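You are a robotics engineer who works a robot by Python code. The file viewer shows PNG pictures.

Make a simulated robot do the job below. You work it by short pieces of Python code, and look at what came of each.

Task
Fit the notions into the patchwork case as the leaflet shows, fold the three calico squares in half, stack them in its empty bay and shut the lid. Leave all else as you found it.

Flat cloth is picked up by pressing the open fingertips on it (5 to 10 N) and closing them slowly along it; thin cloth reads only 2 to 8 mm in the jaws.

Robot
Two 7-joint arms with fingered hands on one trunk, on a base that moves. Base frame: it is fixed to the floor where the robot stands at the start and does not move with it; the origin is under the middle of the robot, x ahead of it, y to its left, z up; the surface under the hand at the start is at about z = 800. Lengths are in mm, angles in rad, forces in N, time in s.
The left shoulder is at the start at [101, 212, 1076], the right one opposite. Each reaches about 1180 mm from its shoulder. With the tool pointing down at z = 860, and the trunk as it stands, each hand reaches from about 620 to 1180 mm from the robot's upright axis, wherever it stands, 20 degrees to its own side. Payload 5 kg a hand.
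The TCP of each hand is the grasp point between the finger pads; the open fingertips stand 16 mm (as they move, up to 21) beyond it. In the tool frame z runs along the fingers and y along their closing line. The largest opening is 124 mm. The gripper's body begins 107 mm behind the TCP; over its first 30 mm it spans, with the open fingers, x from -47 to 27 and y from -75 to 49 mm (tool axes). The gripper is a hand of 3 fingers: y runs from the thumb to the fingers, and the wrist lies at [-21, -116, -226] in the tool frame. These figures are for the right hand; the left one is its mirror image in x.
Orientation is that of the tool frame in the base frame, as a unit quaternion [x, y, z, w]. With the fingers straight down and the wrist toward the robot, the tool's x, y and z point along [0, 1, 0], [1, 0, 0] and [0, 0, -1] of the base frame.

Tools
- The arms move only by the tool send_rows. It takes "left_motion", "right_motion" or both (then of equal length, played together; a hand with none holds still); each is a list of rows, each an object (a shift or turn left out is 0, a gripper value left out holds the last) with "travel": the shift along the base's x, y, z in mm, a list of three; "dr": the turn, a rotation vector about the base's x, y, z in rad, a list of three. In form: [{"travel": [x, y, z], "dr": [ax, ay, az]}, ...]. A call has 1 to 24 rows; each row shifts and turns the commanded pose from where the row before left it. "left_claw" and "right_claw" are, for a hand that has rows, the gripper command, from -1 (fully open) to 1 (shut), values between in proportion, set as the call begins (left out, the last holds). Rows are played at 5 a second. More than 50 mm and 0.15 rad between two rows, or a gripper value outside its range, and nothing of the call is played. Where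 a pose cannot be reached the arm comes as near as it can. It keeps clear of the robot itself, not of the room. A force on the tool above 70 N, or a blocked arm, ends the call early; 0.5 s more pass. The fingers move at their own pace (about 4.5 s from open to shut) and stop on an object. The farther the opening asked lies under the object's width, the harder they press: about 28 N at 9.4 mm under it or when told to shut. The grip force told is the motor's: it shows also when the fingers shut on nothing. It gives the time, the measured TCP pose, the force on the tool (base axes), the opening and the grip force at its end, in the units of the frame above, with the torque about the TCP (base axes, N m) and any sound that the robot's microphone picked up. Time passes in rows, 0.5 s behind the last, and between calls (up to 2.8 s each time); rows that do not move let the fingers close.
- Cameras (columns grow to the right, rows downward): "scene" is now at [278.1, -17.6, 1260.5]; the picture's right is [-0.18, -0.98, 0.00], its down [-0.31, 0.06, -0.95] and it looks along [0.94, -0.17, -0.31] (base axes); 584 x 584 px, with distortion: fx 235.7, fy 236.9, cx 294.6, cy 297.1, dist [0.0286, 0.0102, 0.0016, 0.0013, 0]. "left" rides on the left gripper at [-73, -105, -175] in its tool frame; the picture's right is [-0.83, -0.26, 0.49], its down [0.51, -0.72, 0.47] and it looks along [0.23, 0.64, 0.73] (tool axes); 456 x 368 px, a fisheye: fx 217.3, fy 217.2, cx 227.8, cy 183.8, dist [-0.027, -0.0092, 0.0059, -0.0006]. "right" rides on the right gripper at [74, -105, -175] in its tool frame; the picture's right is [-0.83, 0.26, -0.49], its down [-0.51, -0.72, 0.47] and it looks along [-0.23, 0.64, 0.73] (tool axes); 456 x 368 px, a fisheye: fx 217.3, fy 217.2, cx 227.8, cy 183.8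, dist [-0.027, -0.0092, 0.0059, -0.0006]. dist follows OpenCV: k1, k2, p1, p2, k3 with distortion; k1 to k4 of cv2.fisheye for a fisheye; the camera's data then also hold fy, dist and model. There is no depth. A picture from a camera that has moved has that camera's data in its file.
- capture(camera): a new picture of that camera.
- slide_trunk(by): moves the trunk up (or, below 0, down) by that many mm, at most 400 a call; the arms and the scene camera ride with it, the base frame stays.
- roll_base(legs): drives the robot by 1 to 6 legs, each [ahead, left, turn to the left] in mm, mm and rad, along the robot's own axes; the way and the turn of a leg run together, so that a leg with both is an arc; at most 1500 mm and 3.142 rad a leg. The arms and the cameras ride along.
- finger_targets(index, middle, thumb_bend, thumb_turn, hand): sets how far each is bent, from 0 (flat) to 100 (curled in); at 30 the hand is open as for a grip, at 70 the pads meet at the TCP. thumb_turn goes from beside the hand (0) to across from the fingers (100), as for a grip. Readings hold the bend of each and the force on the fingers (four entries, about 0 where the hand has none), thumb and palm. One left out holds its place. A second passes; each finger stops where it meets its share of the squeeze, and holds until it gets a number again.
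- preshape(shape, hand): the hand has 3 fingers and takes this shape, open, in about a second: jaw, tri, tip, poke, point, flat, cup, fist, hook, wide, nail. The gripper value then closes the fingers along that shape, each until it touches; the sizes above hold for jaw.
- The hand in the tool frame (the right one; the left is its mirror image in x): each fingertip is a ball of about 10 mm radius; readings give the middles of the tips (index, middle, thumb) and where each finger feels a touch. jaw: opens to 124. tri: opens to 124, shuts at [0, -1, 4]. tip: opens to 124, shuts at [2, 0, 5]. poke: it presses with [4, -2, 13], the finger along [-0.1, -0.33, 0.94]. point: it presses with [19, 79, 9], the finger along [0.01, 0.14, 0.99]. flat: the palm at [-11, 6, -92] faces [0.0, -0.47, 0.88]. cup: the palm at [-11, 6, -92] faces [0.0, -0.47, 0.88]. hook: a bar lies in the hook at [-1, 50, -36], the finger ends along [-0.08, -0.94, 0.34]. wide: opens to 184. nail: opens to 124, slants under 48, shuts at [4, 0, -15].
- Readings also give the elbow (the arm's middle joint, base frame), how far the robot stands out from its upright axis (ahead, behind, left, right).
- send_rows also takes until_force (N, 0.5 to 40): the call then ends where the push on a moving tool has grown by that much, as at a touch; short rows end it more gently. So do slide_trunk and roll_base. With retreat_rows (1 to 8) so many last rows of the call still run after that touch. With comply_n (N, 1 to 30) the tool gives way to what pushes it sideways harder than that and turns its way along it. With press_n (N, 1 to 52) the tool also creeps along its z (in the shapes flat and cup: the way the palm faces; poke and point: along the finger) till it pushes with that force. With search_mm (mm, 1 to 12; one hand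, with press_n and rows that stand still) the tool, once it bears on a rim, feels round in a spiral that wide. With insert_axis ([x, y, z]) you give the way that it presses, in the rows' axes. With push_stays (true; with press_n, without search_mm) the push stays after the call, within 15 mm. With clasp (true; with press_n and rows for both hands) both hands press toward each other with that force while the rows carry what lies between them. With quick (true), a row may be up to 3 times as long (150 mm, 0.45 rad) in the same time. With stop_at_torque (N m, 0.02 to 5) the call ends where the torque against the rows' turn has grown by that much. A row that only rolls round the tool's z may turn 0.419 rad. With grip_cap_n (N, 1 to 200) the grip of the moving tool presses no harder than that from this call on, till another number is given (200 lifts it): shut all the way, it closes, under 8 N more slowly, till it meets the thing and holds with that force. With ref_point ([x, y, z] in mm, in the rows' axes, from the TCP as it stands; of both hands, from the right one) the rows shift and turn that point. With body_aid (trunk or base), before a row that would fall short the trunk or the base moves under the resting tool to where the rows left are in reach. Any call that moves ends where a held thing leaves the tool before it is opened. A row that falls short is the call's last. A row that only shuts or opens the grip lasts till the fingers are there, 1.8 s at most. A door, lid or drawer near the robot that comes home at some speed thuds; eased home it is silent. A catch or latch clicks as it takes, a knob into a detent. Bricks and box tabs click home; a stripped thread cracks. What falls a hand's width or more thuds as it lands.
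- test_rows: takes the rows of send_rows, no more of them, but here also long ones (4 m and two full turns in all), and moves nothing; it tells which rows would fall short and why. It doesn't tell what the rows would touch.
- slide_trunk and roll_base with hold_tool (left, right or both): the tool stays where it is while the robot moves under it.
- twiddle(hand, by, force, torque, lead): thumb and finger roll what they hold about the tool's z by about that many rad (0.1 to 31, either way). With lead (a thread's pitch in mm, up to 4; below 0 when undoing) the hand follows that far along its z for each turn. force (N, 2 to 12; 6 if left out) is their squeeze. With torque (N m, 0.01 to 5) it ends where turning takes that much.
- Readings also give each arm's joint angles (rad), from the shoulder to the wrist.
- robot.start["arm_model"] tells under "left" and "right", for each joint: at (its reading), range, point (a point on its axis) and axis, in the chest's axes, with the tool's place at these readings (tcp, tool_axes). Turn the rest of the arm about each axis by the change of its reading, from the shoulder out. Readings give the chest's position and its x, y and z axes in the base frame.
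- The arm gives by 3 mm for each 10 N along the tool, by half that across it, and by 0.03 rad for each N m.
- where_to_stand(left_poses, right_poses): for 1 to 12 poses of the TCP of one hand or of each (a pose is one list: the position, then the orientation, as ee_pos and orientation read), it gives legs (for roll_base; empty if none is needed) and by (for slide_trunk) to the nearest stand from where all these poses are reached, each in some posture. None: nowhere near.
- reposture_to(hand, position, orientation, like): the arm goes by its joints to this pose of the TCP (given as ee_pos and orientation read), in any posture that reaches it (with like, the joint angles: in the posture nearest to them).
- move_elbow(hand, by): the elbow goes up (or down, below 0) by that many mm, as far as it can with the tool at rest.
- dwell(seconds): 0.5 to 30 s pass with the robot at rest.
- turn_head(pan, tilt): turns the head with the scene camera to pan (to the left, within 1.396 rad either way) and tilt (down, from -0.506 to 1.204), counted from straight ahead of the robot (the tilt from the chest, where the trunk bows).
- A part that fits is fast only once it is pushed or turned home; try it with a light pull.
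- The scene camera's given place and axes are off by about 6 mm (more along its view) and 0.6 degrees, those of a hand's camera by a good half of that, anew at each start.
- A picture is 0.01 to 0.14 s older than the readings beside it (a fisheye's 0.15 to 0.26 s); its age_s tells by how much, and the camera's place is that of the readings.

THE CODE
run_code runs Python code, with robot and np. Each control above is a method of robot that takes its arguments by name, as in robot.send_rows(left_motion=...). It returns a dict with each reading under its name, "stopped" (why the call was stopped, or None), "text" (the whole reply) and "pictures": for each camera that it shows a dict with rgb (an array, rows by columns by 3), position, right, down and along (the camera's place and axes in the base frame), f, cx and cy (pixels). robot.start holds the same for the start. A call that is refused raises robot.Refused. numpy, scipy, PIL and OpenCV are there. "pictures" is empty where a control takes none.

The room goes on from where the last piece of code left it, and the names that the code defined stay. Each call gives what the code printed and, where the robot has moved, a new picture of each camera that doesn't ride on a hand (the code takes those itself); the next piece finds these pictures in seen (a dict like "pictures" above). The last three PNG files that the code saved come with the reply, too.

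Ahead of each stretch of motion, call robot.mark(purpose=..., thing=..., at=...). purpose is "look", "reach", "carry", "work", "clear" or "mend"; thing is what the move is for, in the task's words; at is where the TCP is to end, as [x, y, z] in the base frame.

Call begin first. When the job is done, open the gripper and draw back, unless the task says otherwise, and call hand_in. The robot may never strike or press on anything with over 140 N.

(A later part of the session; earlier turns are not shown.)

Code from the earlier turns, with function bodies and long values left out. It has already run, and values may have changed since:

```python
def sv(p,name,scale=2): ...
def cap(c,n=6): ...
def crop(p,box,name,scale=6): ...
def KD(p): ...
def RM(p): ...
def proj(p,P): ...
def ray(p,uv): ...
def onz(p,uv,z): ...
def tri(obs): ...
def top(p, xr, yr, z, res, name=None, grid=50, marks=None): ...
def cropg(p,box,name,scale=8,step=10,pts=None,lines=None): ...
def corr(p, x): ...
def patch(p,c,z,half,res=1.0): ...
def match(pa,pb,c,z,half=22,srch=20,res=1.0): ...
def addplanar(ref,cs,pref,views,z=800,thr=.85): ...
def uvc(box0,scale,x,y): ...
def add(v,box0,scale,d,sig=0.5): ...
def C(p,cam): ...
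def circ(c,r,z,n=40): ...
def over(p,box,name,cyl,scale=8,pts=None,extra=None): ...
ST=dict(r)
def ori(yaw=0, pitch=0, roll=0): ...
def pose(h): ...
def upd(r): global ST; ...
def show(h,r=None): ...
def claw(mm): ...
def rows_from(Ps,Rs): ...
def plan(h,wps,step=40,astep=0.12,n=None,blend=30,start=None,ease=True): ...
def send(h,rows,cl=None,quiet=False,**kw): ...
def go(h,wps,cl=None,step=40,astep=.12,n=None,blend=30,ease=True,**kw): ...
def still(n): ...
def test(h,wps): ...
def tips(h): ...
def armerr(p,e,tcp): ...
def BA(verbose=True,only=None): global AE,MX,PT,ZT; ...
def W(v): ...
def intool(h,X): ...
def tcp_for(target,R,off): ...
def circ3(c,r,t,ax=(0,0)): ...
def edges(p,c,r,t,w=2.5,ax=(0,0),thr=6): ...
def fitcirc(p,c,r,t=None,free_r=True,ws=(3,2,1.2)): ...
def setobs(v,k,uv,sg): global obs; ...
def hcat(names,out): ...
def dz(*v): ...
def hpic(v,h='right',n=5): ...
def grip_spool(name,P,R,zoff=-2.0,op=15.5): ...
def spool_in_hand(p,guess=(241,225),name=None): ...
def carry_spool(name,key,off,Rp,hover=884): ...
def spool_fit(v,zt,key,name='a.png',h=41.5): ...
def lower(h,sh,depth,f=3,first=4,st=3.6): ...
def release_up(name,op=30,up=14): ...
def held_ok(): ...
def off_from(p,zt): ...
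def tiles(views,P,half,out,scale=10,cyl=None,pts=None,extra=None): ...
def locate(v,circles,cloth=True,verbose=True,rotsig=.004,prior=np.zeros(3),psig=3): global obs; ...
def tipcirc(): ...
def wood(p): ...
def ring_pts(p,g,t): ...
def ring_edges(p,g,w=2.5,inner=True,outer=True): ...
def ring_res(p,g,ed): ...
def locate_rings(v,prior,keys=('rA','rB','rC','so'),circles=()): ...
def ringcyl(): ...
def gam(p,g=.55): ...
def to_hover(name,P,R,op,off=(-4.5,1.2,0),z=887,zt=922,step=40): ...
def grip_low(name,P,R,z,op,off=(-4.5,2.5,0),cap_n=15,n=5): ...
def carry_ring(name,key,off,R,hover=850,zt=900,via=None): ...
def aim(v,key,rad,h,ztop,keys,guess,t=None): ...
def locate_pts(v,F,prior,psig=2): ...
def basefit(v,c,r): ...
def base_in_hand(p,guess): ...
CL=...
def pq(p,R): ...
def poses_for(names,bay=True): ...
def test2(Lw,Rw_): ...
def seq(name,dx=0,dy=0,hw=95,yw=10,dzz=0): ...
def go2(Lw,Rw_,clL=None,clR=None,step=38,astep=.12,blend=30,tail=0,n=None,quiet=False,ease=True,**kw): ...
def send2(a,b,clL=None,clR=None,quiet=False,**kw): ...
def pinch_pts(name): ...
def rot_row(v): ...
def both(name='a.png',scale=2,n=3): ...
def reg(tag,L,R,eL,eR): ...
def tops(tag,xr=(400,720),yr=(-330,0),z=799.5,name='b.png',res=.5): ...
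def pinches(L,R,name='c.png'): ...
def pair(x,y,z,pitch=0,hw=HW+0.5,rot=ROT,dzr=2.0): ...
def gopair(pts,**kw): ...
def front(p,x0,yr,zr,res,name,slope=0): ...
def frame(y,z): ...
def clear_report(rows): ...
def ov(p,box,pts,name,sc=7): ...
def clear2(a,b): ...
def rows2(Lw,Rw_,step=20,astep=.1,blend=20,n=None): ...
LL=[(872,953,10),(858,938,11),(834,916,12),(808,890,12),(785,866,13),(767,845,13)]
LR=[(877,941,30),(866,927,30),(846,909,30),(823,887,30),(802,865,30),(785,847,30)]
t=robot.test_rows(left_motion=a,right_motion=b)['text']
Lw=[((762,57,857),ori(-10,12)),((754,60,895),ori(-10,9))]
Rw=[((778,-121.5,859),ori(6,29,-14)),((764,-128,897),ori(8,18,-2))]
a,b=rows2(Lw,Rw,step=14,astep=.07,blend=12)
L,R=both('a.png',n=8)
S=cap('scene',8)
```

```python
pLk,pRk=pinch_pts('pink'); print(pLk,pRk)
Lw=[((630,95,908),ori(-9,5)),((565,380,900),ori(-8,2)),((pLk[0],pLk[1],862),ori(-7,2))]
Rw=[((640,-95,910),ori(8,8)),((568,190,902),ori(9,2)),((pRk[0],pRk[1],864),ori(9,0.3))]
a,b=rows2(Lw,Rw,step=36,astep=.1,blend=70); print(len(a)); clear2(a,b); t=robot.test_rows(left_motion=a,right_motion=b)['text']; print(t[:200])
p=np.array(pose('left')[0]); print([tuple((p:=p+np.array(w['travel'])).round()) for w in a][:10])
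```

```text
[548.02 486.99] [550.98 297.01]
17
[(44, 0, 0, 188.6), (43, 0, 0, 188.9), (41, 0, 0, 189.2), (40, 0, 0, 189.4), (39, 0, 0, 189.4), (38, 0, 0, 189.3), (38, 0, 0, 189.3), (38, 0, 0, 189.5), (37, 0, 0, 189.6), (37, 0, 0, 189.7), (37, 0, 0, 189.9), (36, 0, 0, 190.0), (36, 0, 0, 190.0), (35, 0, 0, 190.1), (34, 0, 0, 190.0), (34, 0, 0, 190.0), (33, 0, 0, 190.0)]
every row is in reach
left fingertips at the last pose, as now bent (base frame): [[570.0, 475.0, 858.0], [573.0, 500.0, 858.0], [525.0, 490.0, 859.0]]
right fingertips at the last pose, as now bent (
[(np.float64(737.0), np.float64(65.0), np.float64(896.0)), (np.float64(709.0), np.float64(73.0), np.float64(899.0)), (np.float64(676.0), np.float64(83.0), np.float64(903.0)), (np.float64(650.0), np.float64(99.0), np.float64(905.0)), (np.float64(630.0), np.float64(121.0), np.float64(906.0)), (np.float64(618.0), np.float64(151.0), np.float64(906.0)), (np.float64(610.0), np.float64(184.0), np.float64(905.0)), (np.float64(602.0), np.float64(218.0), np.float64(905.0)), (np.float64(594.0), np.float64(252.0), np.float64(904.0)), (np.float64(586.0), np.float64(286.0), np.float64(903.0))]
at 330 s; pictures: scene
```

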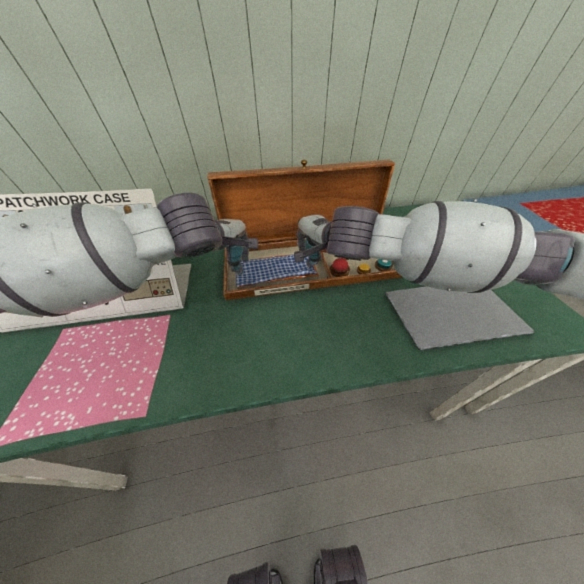

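```python
robot.mark(purpose='reach',thing='pink calico square',at=[548,487,822])
r=send2(a+still(2),b+still(2),claw(50),claw(50))
print(ST['left_fingertips'],ST['right_fingertips']); print(tips('left').round(1),tips('right').round(1))
L,R=both('a.png',n=4); reg('54',L,R,AE['L38'],AE['R38'])
tops('54',(390,720),(230,560),799.5,'c.png',res=.45)
```

```text
[left] t=334.3 p=[548.3 487.2 862.5] yaw/pitch/roll=[-7.06  1.93  0.28] F=[0.1, -0.1, 0.0] T=[0.01, 0.02, 0.01] open=48.1 grip=0.0 ff=[0.0, 0.1, 0.0, 0.0, 0.0, 0.1] stopped=None
[right] t=334.3 p=[551.7 296.7 864.3] yaw/pitch/roll=[ 9.01  0.3  -0.35] F=[-0.1, -0.5, -0.3] T=[0.08, -0.06, 0.04] open=47.6 grip=0.2 ff=[0.0, 0.1, 0.0, 0.1, 0.1, 0.0] stopped=None
   > left_mean force: [0.02, 0.09, -0.32]
   > right_mean force: [-0.15, -0.07, -0.18]
   > left joints allow a turn about the tool's z of: [3.491, -2.269]
   > right joints allow a turn about the tool's z of: [1.396, -4.363]
elbows [34.2, 687.9, 1199.0] [541.9, -167.9, 1034.9]
[[-9.4, 35.4, 5.0], [16.2, 34.8, 4.8], [0.4, -36.9, 2.8]] [[9.4, 35.0, 4.8], [-16.2, 33.8, 4.2], [-0.1, -36.0, 4.0]]
[[582.4 473.5 858.6]
 [585.  499.  859. ]
 [511.8 492.1 858.5]] [[584.8 311.4 859.6]
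 [587.6 286.  860.4]
 [516.2 290.9 860.1]]
at 334 s; pictures: scene, a.png, c.png
```

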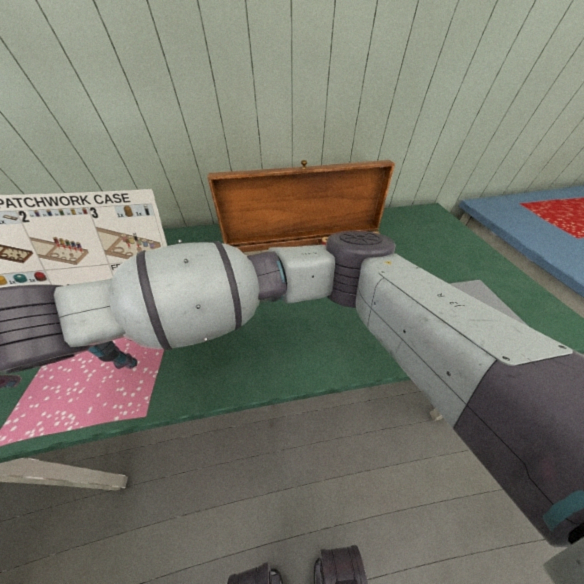

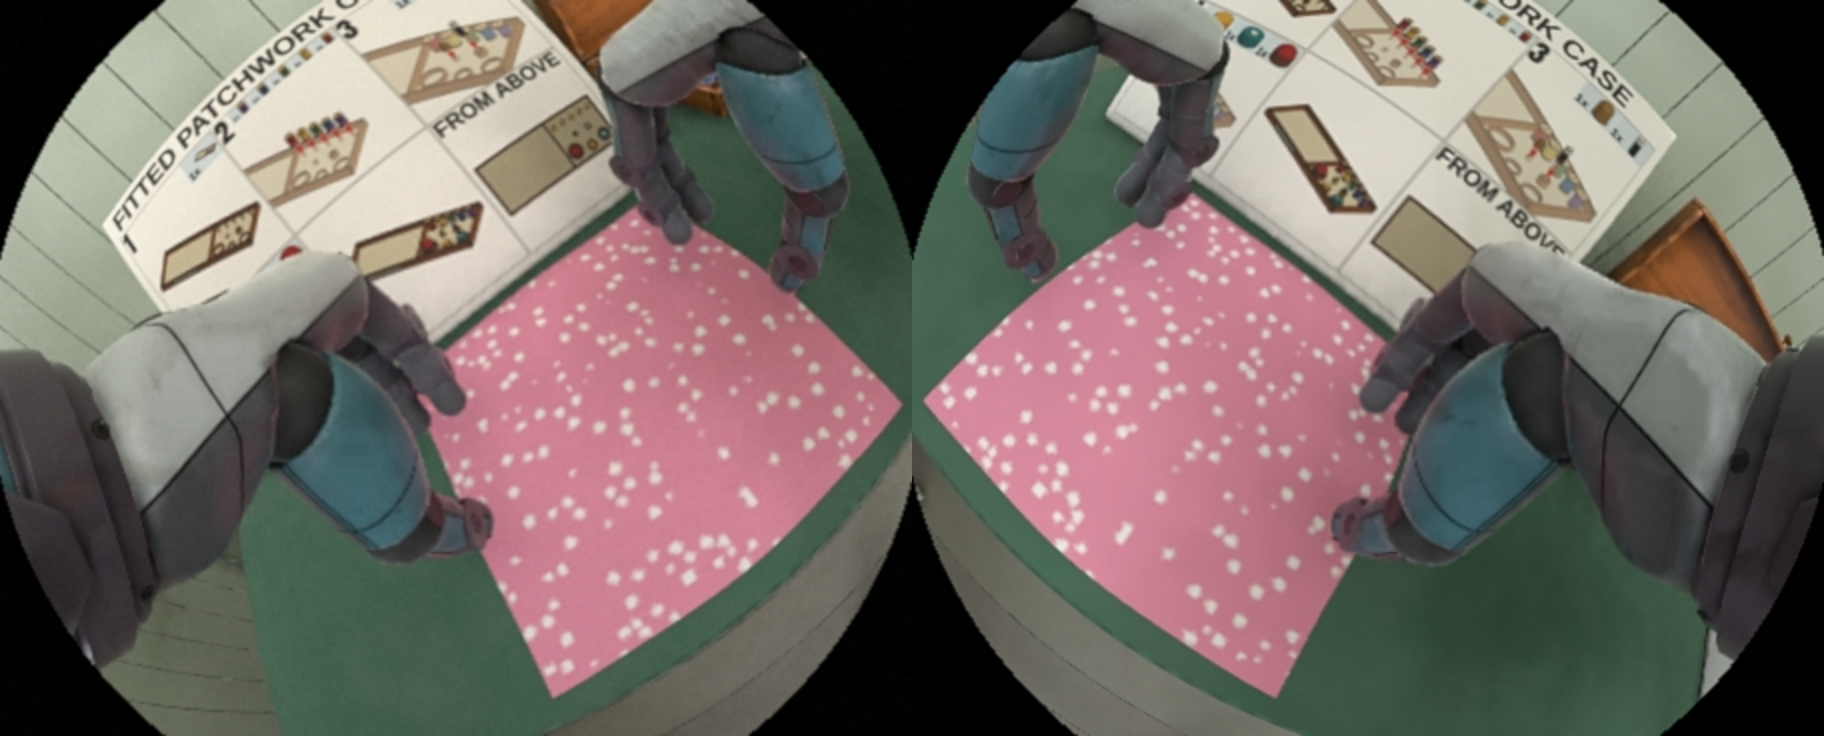

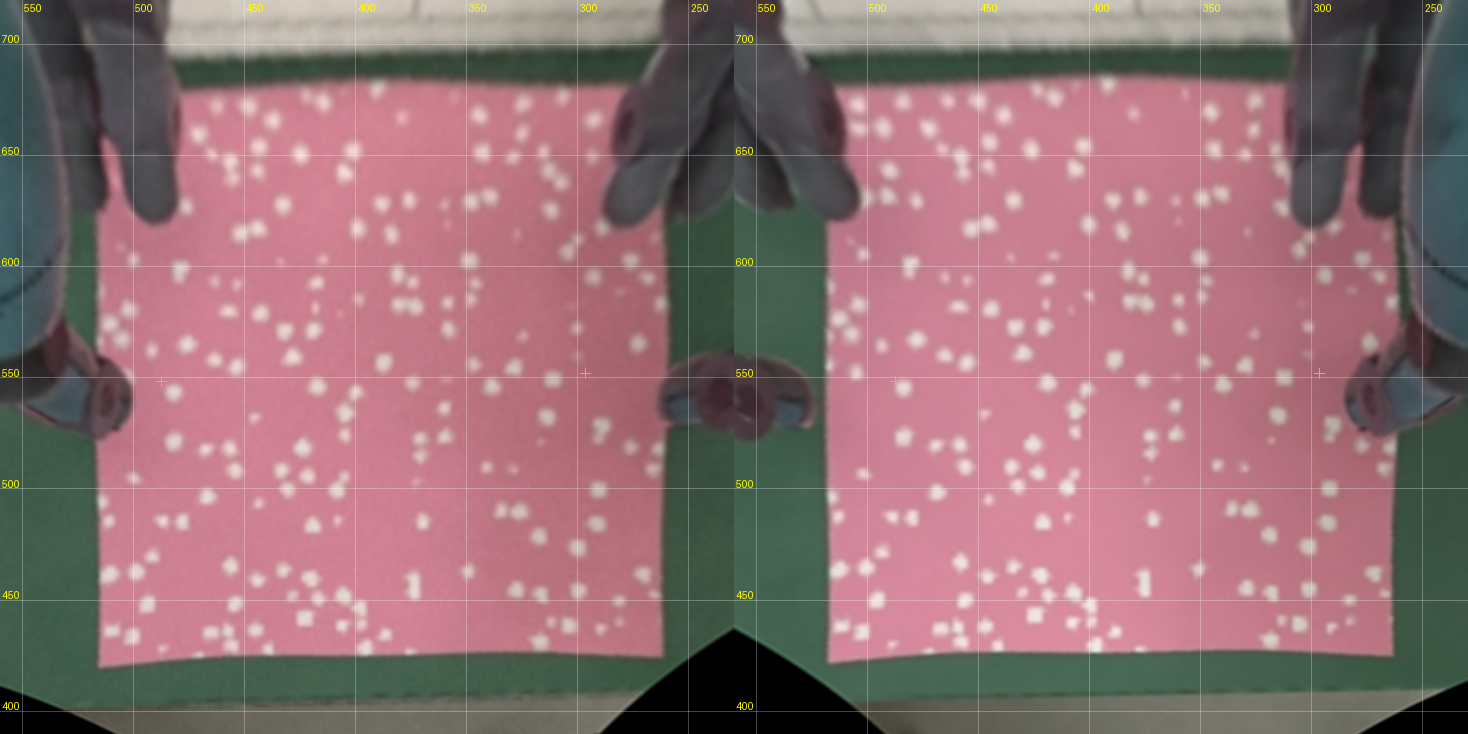

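```python
robot.mark(purpose='reach',thing='pink calico square',at=[550,484,818])
Lw=[((549.8,484.5,823),ori(-7,2.2))]; Rw=[((554.2,294,824.8),ori(9,0.8))]
a,b=rows2(Lw,Rw,step=12)
r=send2(a,b,quiet=True)
r=send2(still(5),still(5),press_n=8)
print(ST['left_fingertips'],ST['right_fingertips']); print(tips('left').round(1),tips('right').round(1))
```

```text
[left] t=337.2 p=[549.6 483.4 818.4] yaw/pitch/roll=[-7.05  1.88 -0.13] F=[0.4, 1.6, 7.6] T=[-0.05, 0.34, -0.09] open=48.4 grip=0.1 ff=[0.0, 0.1, 0.1, 0.0, 1.2, 0.0] stopped=None
[right] t=337.2 p=[553.8 294.1 820.4] yaw/pitch/roll=[9.01 0.92 0.33] F=[1.2, -0.4, 7.7] T=[0.05, -0.27, 0.03] open=51.2 grip=0.1 ff=[2.7, 0.1, 0.0, 0.0, 0.1, 0.0] stopped=None
   > left_mean force: [0.22, 0.94, 5.03]
   > left_touch: [-, -, [-3.7, -39.9, 15.8]]
   > right_mean force: [0.69, -0.25, 5.58]
   > right_touch: [[14.3, 37.3, 16.1], -, -]
   > left joints allow a turn about the tool's z of: [3.491, -2.269]
   > right joints allow a turn about the tool's z of: [1.396, -4.363]
elbows [49.9, 690.0, 1191.0] [535.9, -177.1, 1012.0]
[[-9.4, 35.4, 5.0], [16.2, 34.8, 4.8], [0.4, -35.1, 4.1]] [[9.4, 35.0, 4.8], [-15.8, 35.4, 4.8], [-0.6, -35.8, 2.7]]
[[583.7 469.7 814.6]
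 [586.3 495.2 814.7]
 [515.  488.1 813.2]] [[587.  308.9 816.2]
 [591.3 284.1 816.1]
 [518.6 287.9 817.1]]
at 337 s; pictures: scene
```

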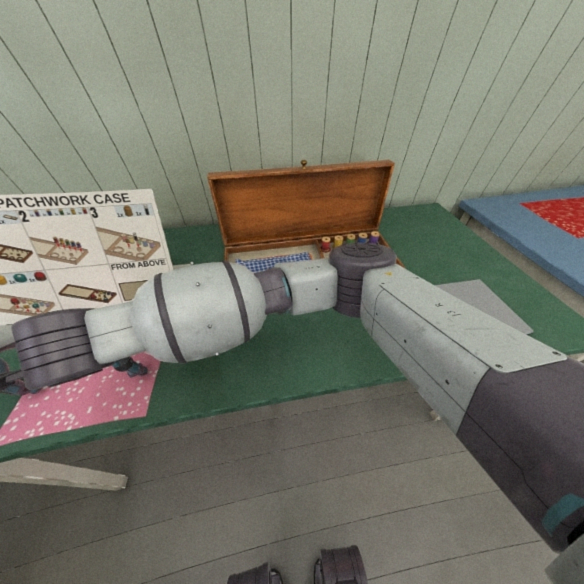

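```python
def tilt(dL,dR):
    f=lambda d:[{'dr':[0,-np.radians(d)/2,0]}]*2+still(3)
    return send2(f(dL),f(dR),press_n=8)
r=tilt(-0.8,0.9)
```

```text
[left] t=338.6 p=[550.2 484.3 817.8] yaw/pitch/roll=[-6.97  1.21  0.15] F=[0.4, 1.8, 7.0] T=[-0.01, 0.24, -0.07] open=49.4 grip=0.0 ff=[0.0, 0.1, 0.0, 0.0, 0.9, 0.0] stopped=None
[right] t=338.6 p=[552.8 294.3 821. ] yaw/pitch/roll=[9.08 1.17 0.39] F=[0.2, 0.1, 8.9] T=[-0.01, 0.31, 0.01] open=49.9 grip=0.1 ff=[0.0, 0.1, 0.0, 0.0, 2.7, 0.0] stopped=None
   > left_mean force: [0.33, 1.88, 7.62]
   > left_touch: [-, -, [-4.9, -41.4, 15.8]]
   > right_mean force: [-0.03, -0.2, 8.28]
   > right_touch: [-, -, [4.5, -39.3, 16.0]]
   > left joints allow a turn about the tool's z of: [3.491, -2.269]
   > right joints allow a turn about the tool's z of: [1.396, -4.363]
elbows [53.0, 689.9, 1190.0] [536.1, -177.8, 1011.1]
at 339 s; pictures: scene
```

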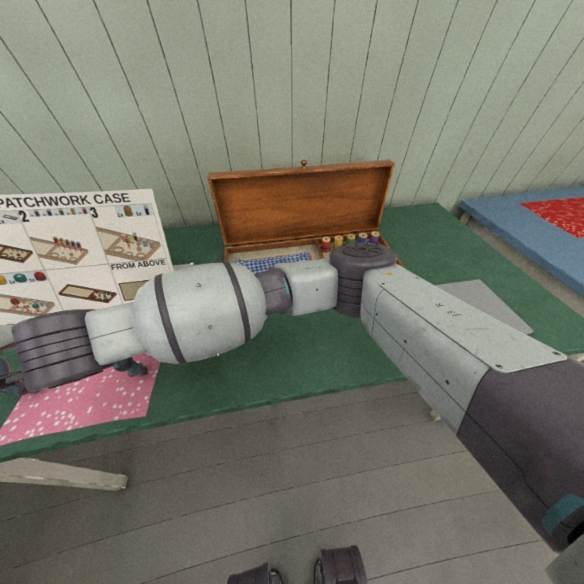

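```python
r=tilt(-0.45,-0.45)
```

```text
[left] t=339.8 p=[549.9 484.  817.3] yaw/pitch/roll=[-6.81  0.65  0.04] F=[1.3, 3.0, 7.9] T=[-0.04, 0.29, -0.14] open=49.4 grip=0.1 ff=[0.0, 0.0, 0.0, 0.1, 1.1, 0.0] stopped=None
[right] t=339.8 p=[553.1 294.2 820.7] yaw/pitch/roll=[9.01 0.66 0.11] F=[1.2, 0.5, 8.0] T=[0.03, 0.22, 0.01] open=50.4 grip=0.2 ff=[0.0, 0.1, 0.0, 0.0, 2.0, 0.0] stopped=None
   > left_mean force: [1.2, 2.8, 8.13]
   > left_touch: [-, -, [-5.6, -39.6, 15.7]]
   > right_mean force: [0.94, 0.4, 7.42]
   > right_touch: [-, -, [5.6, -40.1, 15.9]]
   > left joints allow a turn about the tool's z of: [3.491, -2.269]
   > right joints allow a turn about the tool's z of: [1.396, -4.363]
elbows [55.2, 690.1, 1189.0] [535.1, -177.1, 1010.9]
at 340 s; pictures: scene
```

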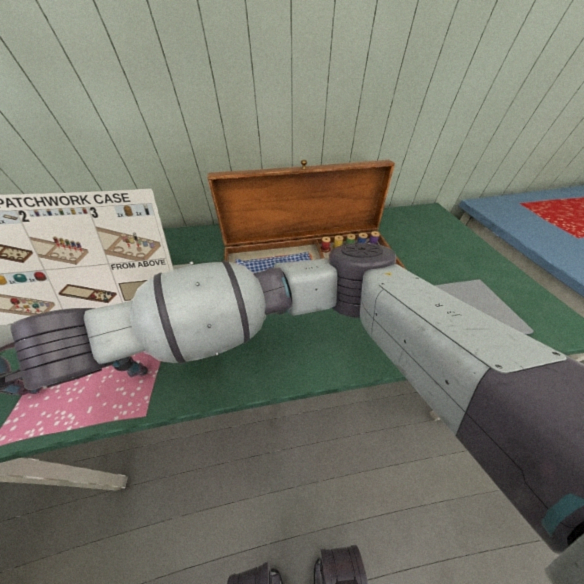

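```python
robot.mark(purpose='work',thing='pink calico square (pinch up its middle line)',at=[550,484,817])
f=lambda d:[{'dr':[0,-np.radians(d),0]}]+still(4)
r=send2(f(-0.3),f(-0.2),claw(24),claw(24),press_n=9,grip_cap_n=20)
print(ST['left_fingertips'],ST['right_fingertips'])
L,R=both('a.png',n=3); reg('55',L,R,AE['L38'],AE['R38'])
tops('55',(390,720),(230,560),799.5,'c.png',res=.45)
```

```text
[left] t=341.1 p=[550.9 484.2 816.3] yaw/pitch/roll=[-6.81  0.49 -0.13] F=[0.3, 0.7, 0.1] T=[-0.12, 0.04, -0.06] open=18.2 grip=20.2 ff=[0.0, 0.0, 0.0, 0.0, 0.1, 0.1] stopped=stopped in row 4 (right hand): the held thing left the tool; the commanded pose is now the measured one
[right] t=341.1 p=[553.1 294.5 819.2] yaw/pitch/roll=[ 9.08  0.48 -0.04] F=[-0.3, -0.4, 0.8] T=[0.06, -0.04, 0.03] open=19.5 grip=20.1 ff=[0.0, 0.1, 0.0, 0.0, 0.0, 0.0] stopped=stopped in row 4 (right hand): the held thing left the tool; the commanded pose is now the measured one
   > left_mean force: [-2.61, 1.28, 8.67]
   > right_mean force: [-3.73, -0.72, 7.29]
   > left joints allow a turn about the tool's z of: [3.491, -2.269]
   > right joints allow a turn about the tool's z of: [1.396, -4.363]
   > stopped in row 4 (right hand): the held thing left the tool; the commanded pose is now the measured one
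elbows [55.2, 690.1, 1189.0] [535.0, -177.0, 1010.1]
[[-7.1, 7.3, 2.2], [16.0, 13.8, 1.3], [-1.1, -8.3, -0.8]] [[9.0, 10.1, 0.9], [-15.2, 13.9, 2.3], [1.6, -5.7, -2.2]]
at 342 s; pictures: scene, a.png, c.png
```

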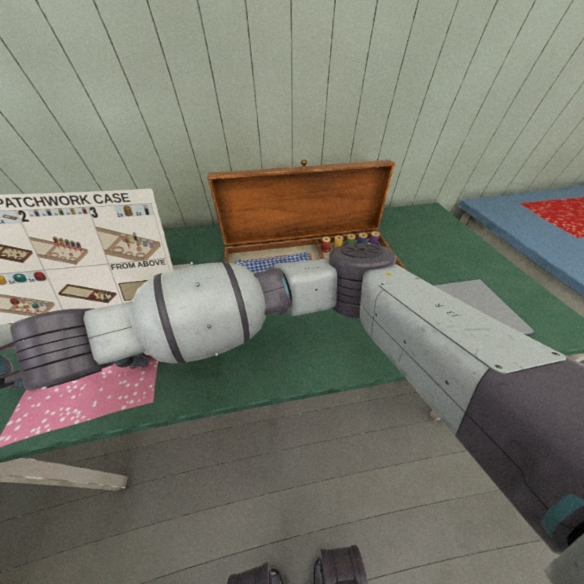

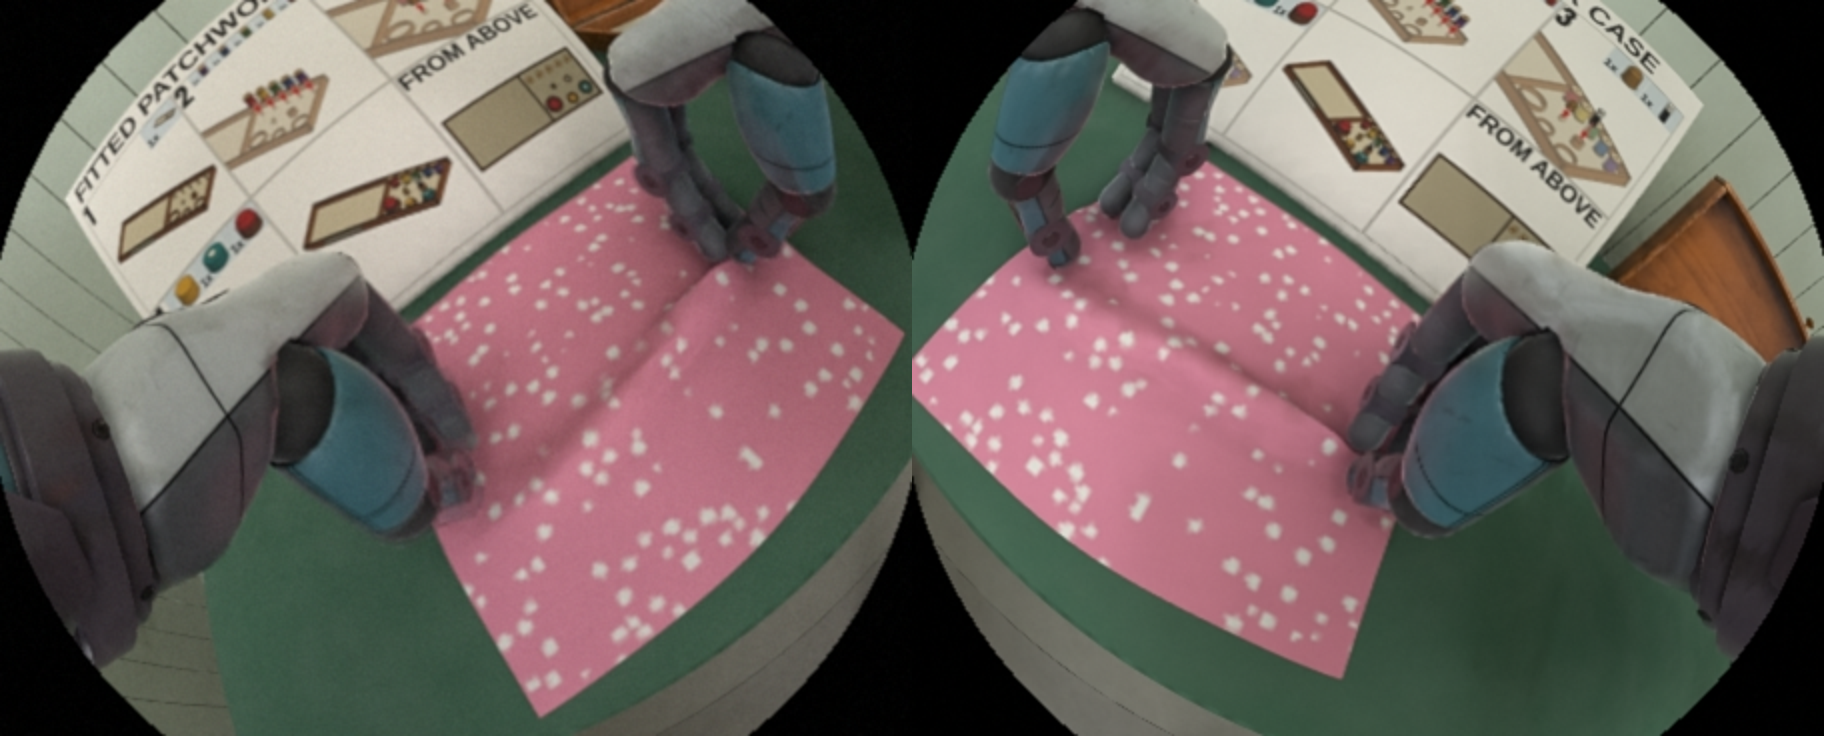

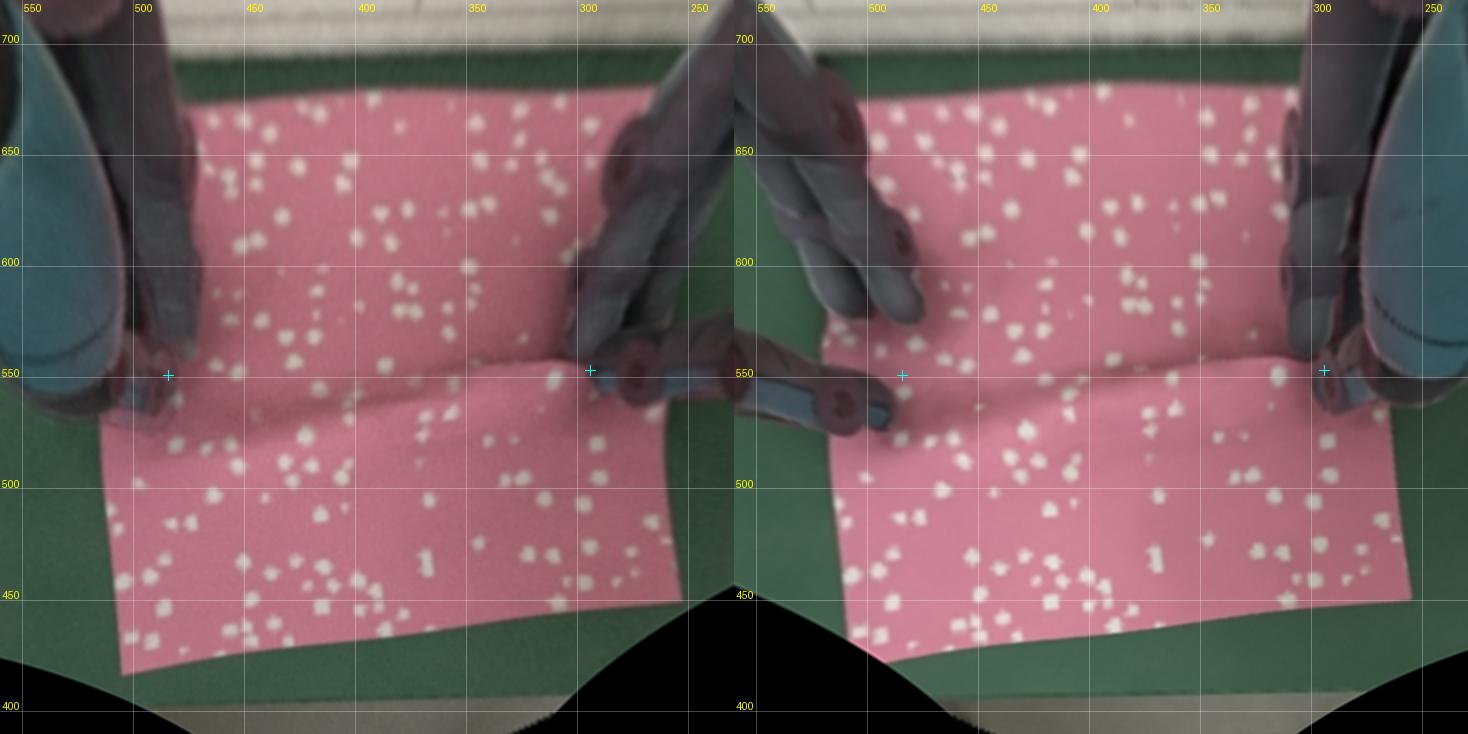

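```python
L,R=both('a.png',n=4); reg('55',L,R,AE['L38'],AE['R38'])
tops('55',(390,720),(230,560),799.5,'c.png',res=.45); pinches(L,R,'b.png')
q=robot.capture(camera='left'); print({k:v for k,v in q.items() if k not in('pictures','text')})
```

```text
{'stopped': None, 'taken': ''}
at 342 s; pictures: a.png, c.png, b.png
```

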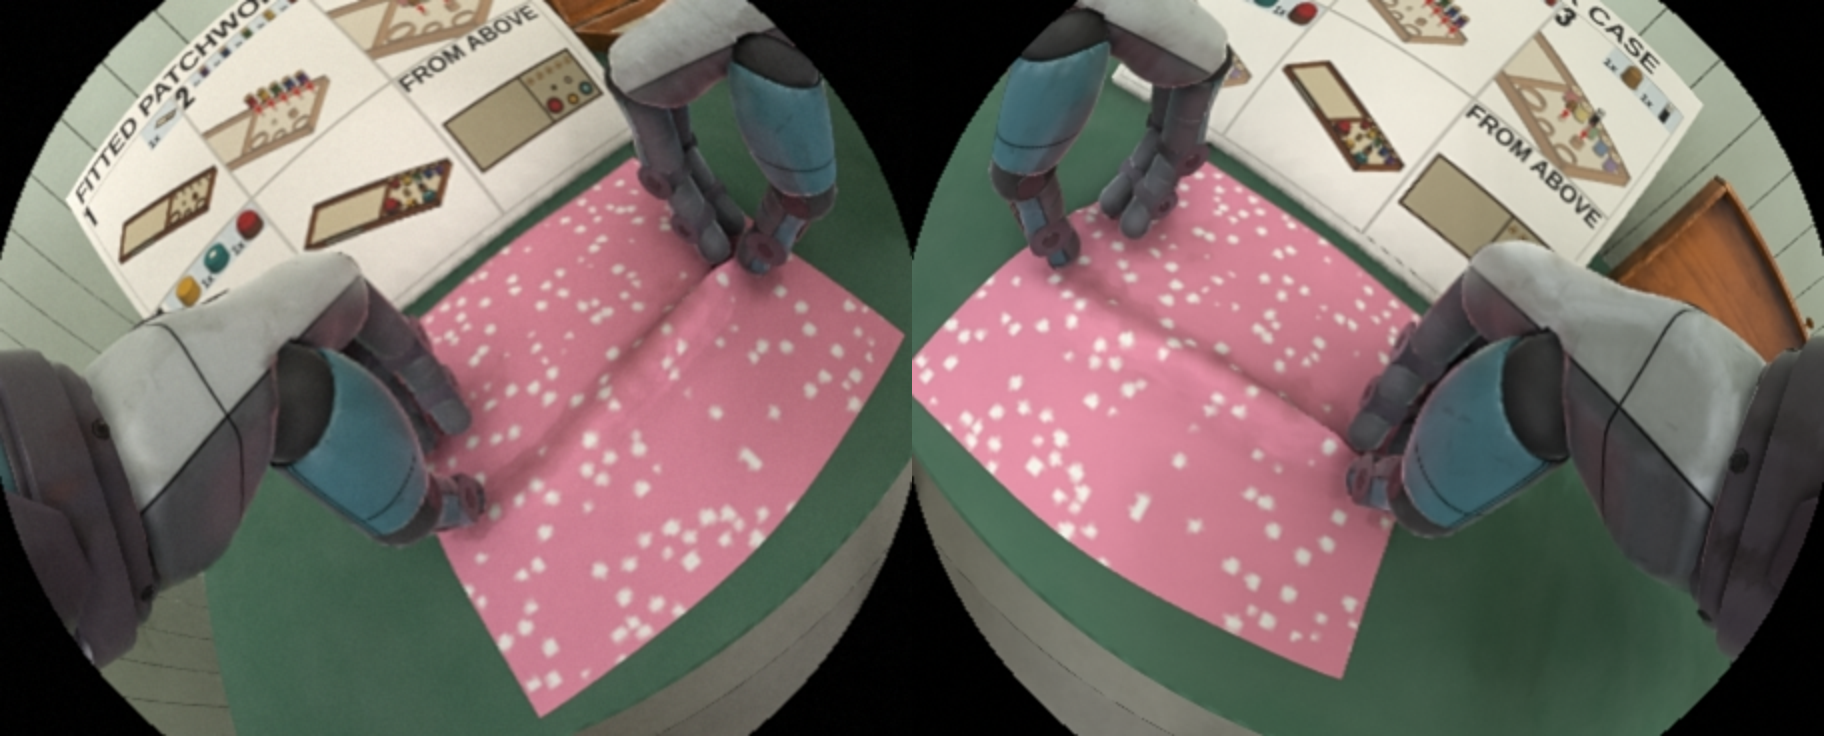

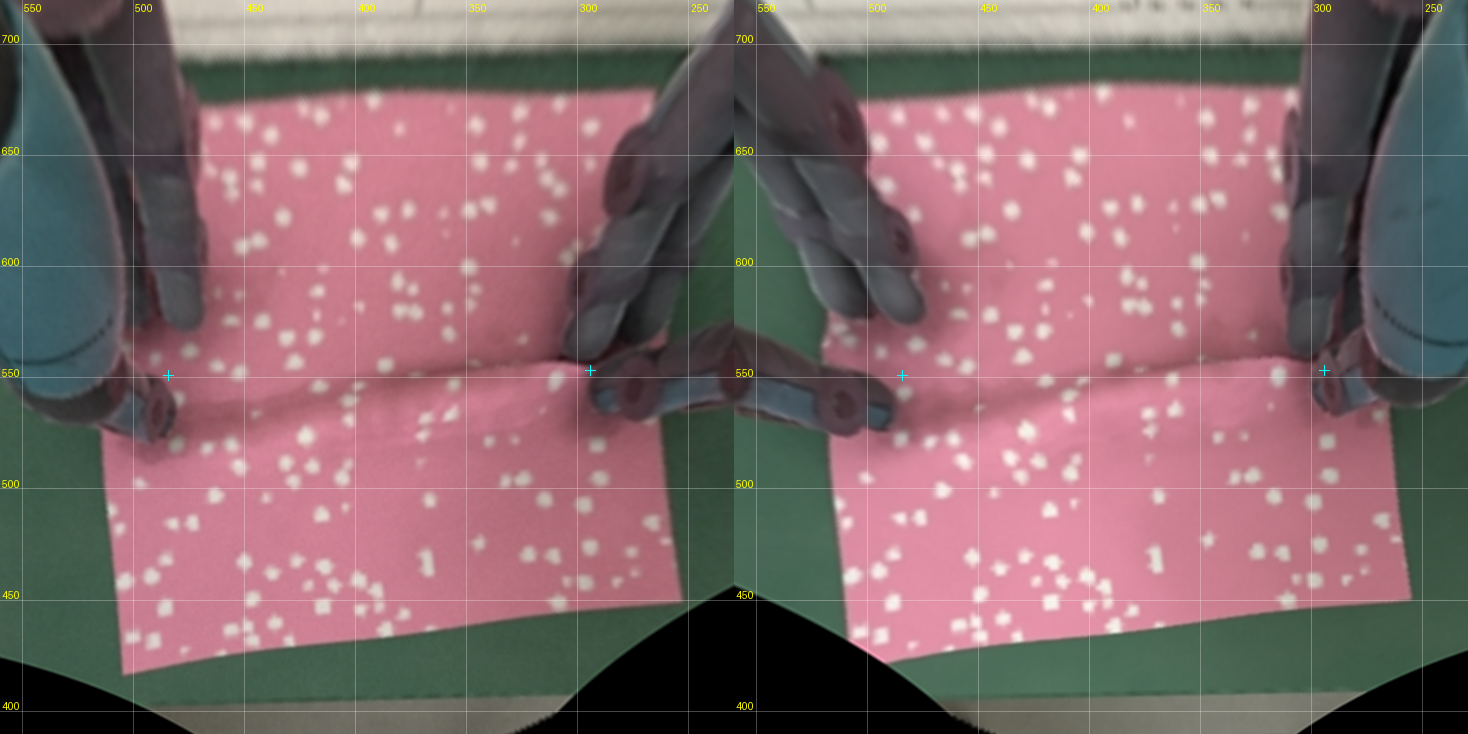

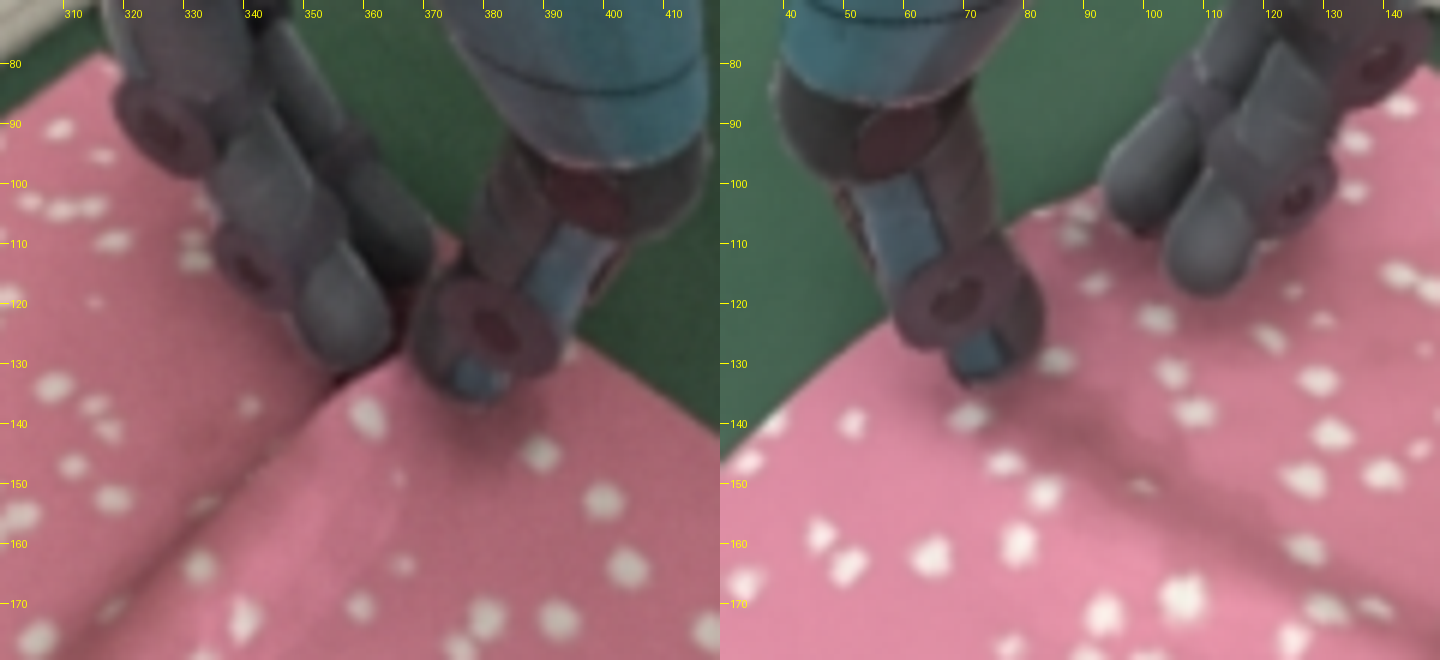

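```python
robot.mark(purpose='mend',thing='pink calico square (set the pinches anew)',at=[535,484,818])
Lw=[((549,484,823),ori(-7,-0.5)),((535,484,823),ori(-6,-1.5))]; Rw=[((553,294.5,825),ori(9,-0.5)),((553,294.5,826),ori(9,-1.5))]
a,b=rows2(Lw,Rw,n=5,blend=3)
r=send2(a+still(2),b+still(2),claw(50),claw(50))
L,R=both('a.png',n=3); reg('56',L,R,AE['L38'],AE['R38'])
tops('56',(390,720),(230,560),799.5,'c.png',res=.45)
```

```text
[left] t=343.7 p=[534.7 484.  823.2] yaw/pitch/roll=[-6.16 -1.22  0.02] F=[-0.1, 0.1, 0.2] T=[-0.02, 0.0, 0.0] open=48.1 grip=0.1 ff=[0.1, 0.0, 0.0, 0.0, 0.0, 0.0] stopped=None
[right] t=343.7 p=[552.7 293.9 826.2] yaw/pitch/roll=[ 9.08 -1.45  0.12] F=[-0.2, -0.3, -0.2] T=[0.05, -0.05, 0.03] open=48.6 grip=0.1 ff=[0.0, 0.0, 0.0, 0.1, 0.0, 0.0] stopped=None
   > left_mean force: [-0.16, 0.1, 0.26]
   > right_mean force: [-0.13, -0.29, -0.11]
   > left joints allow a turn about the tool's z of: [3.491, -2.269]
   > right joints allow a turn about the tool's z of: [1.396, -4.363]
elbows [44.1, 689.2, 1194.8] [536.1, -177.2, 1012.0]
at 344 s; pictures: scene, a.png, c.png
```

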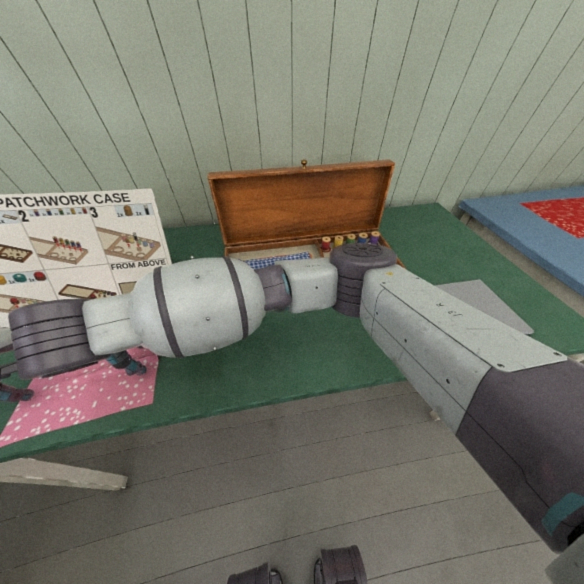

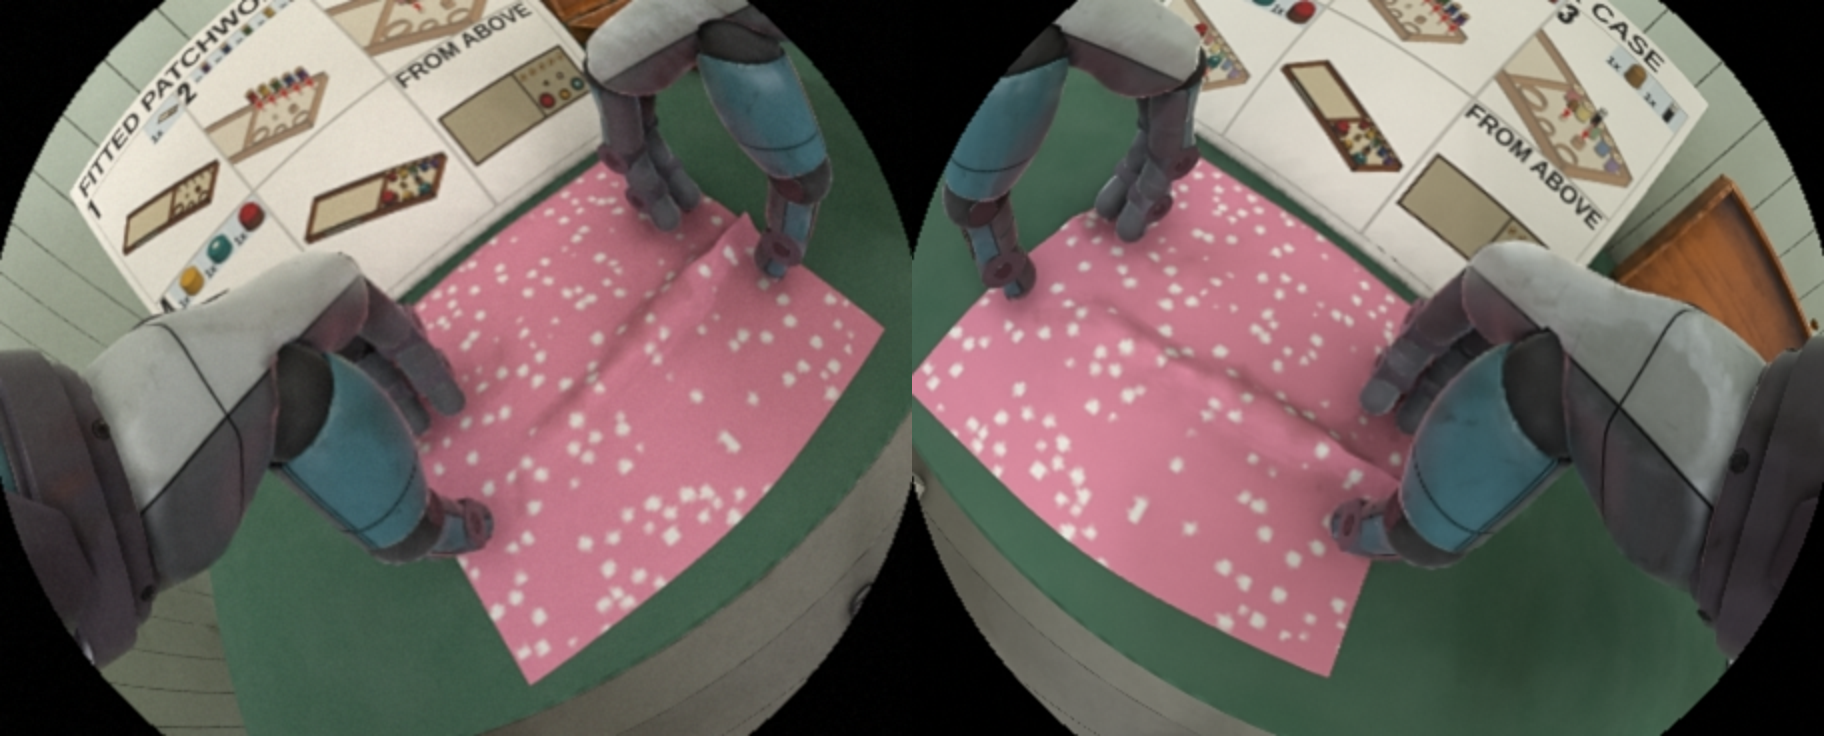

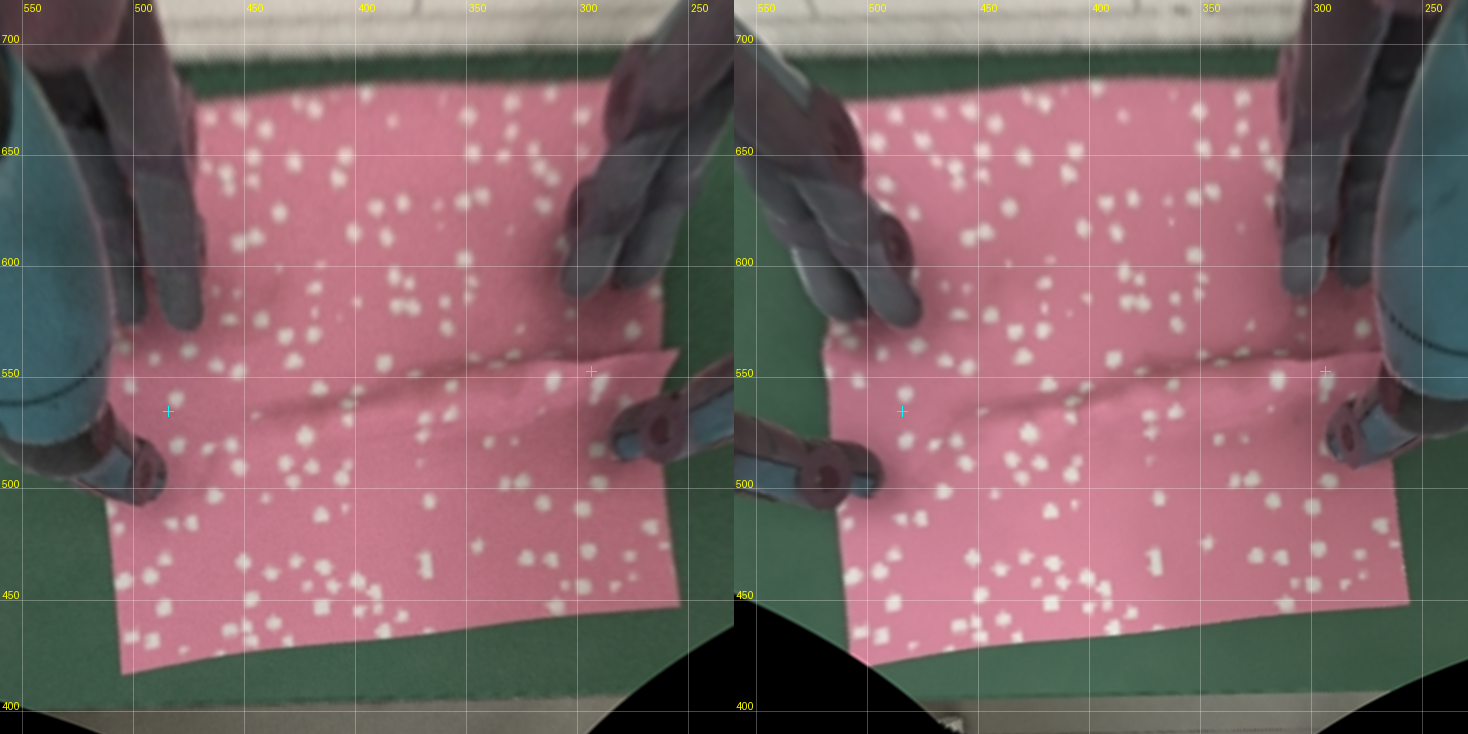

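```python
robot.mark(purpose='work',thing='pink calico square (pinch up its middle line)',at=[535,484,818])
r=send2(still(5),still(5),press_n=7)
r=send2(still(10),still(10),1,1,press_n=6,grip_cap_n=22)
print(ST['left_fingertips'],ST['right_fingertips'])
if r['stopped']: r=send2(still(3),still(3)); print(ST['left_fingertips'],ST['right_fingertips'])
L,R=both('a.png',n=3); reg('57',L,R,AE['L38'],AE['R38'])
tops('57',(390,720),(230,560),799.5,'c.png',res=.45); pinches(L,R,'b.png')
```

```text
[left] t=345.1 p=[534.8 483.7 817.1] yaw/pitch/roll=[-6.16 -0.56 -0.11] F=[-0.3, 1.2, 7.7] T=[-0.15, -0.28, 0.03] open=48.1 grip=0.2 ff=[6.4, 0.0, 0.0, 0.0, 0.0, 0.0] stopped=None
[right] t=345.1 p=[552.7 293.9 821.8] yaw/pitch/roll=[ 9.08 -1.04  0.16] F=[0.6, -0.7, 5.9] T=[0.03, -0.26, 0.0] open=50.4 grip=0.1 ff=[0.0, 0.0, 0.1, 0.1, 0.0, 0.0] stopped=None
   > left_mean force: [0.26, 0.64, 3.15]
   > left_touch: [[-13.1, 34.5, 15.7], -, -]
   > right_mean force: [0.32, -0.4, 4.24]
   > left joints allow a turn about the tool's z of: [3.491, -2.269]
   > right joints allow a turn about the tool's z of: [1.396, -4.363]
elbows [46.1, 688.9, 1195.0] [534.8, -177.0, 1009.1]
[left] t=350.7 p=[534.5 483.3 816.7] yaw/pitch/roll=[-6.16 -1.21 -0.15] F=[0.5, -0.7, 5.4] T=[-0.14, -0.03, -0.04] open=0.0 grip=22.2 ff=[0.0, 0.0, 0.0, 0.0, 0.0, 0.0] stopped=None
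[right] t=350.7 p=[552.3 293.8 820.4] yaw/pitch/roll=[ 9.09 -1.19  0.34] F=[0.5, -1.8, 5.9] T=[0.11, -0.12, 0.01] open=9.6 grip=21.6 ff=[0.1, 0.0, 0.1, 0.0, 0.1, 0.1] stopped=None
   > left_mean force: [0.4, -0.74, 5.59]
   > right_mean force: [0.69, -1.28, 5.35]
   > left joints allow a turn about the tool's z of: [3.491, -2.269]
   > right joints allow a turn about the tool's z of: [1.396, -4.363]
elbows [47.9, 689.1, 1193.8] [533.8, -178.2, 1007.0]
[[-7.7, 9.5, 4.7], [14.5, 0.8, 3.8], [-0.1, -1.3, 3.6]] [[8.9, 15.3, 3.3], [-14.9, 23.1, 2.0], [-2.1, 7.2, -1.1]]
at 351 s; pictures: scene, a.png, c.png, b.png
```

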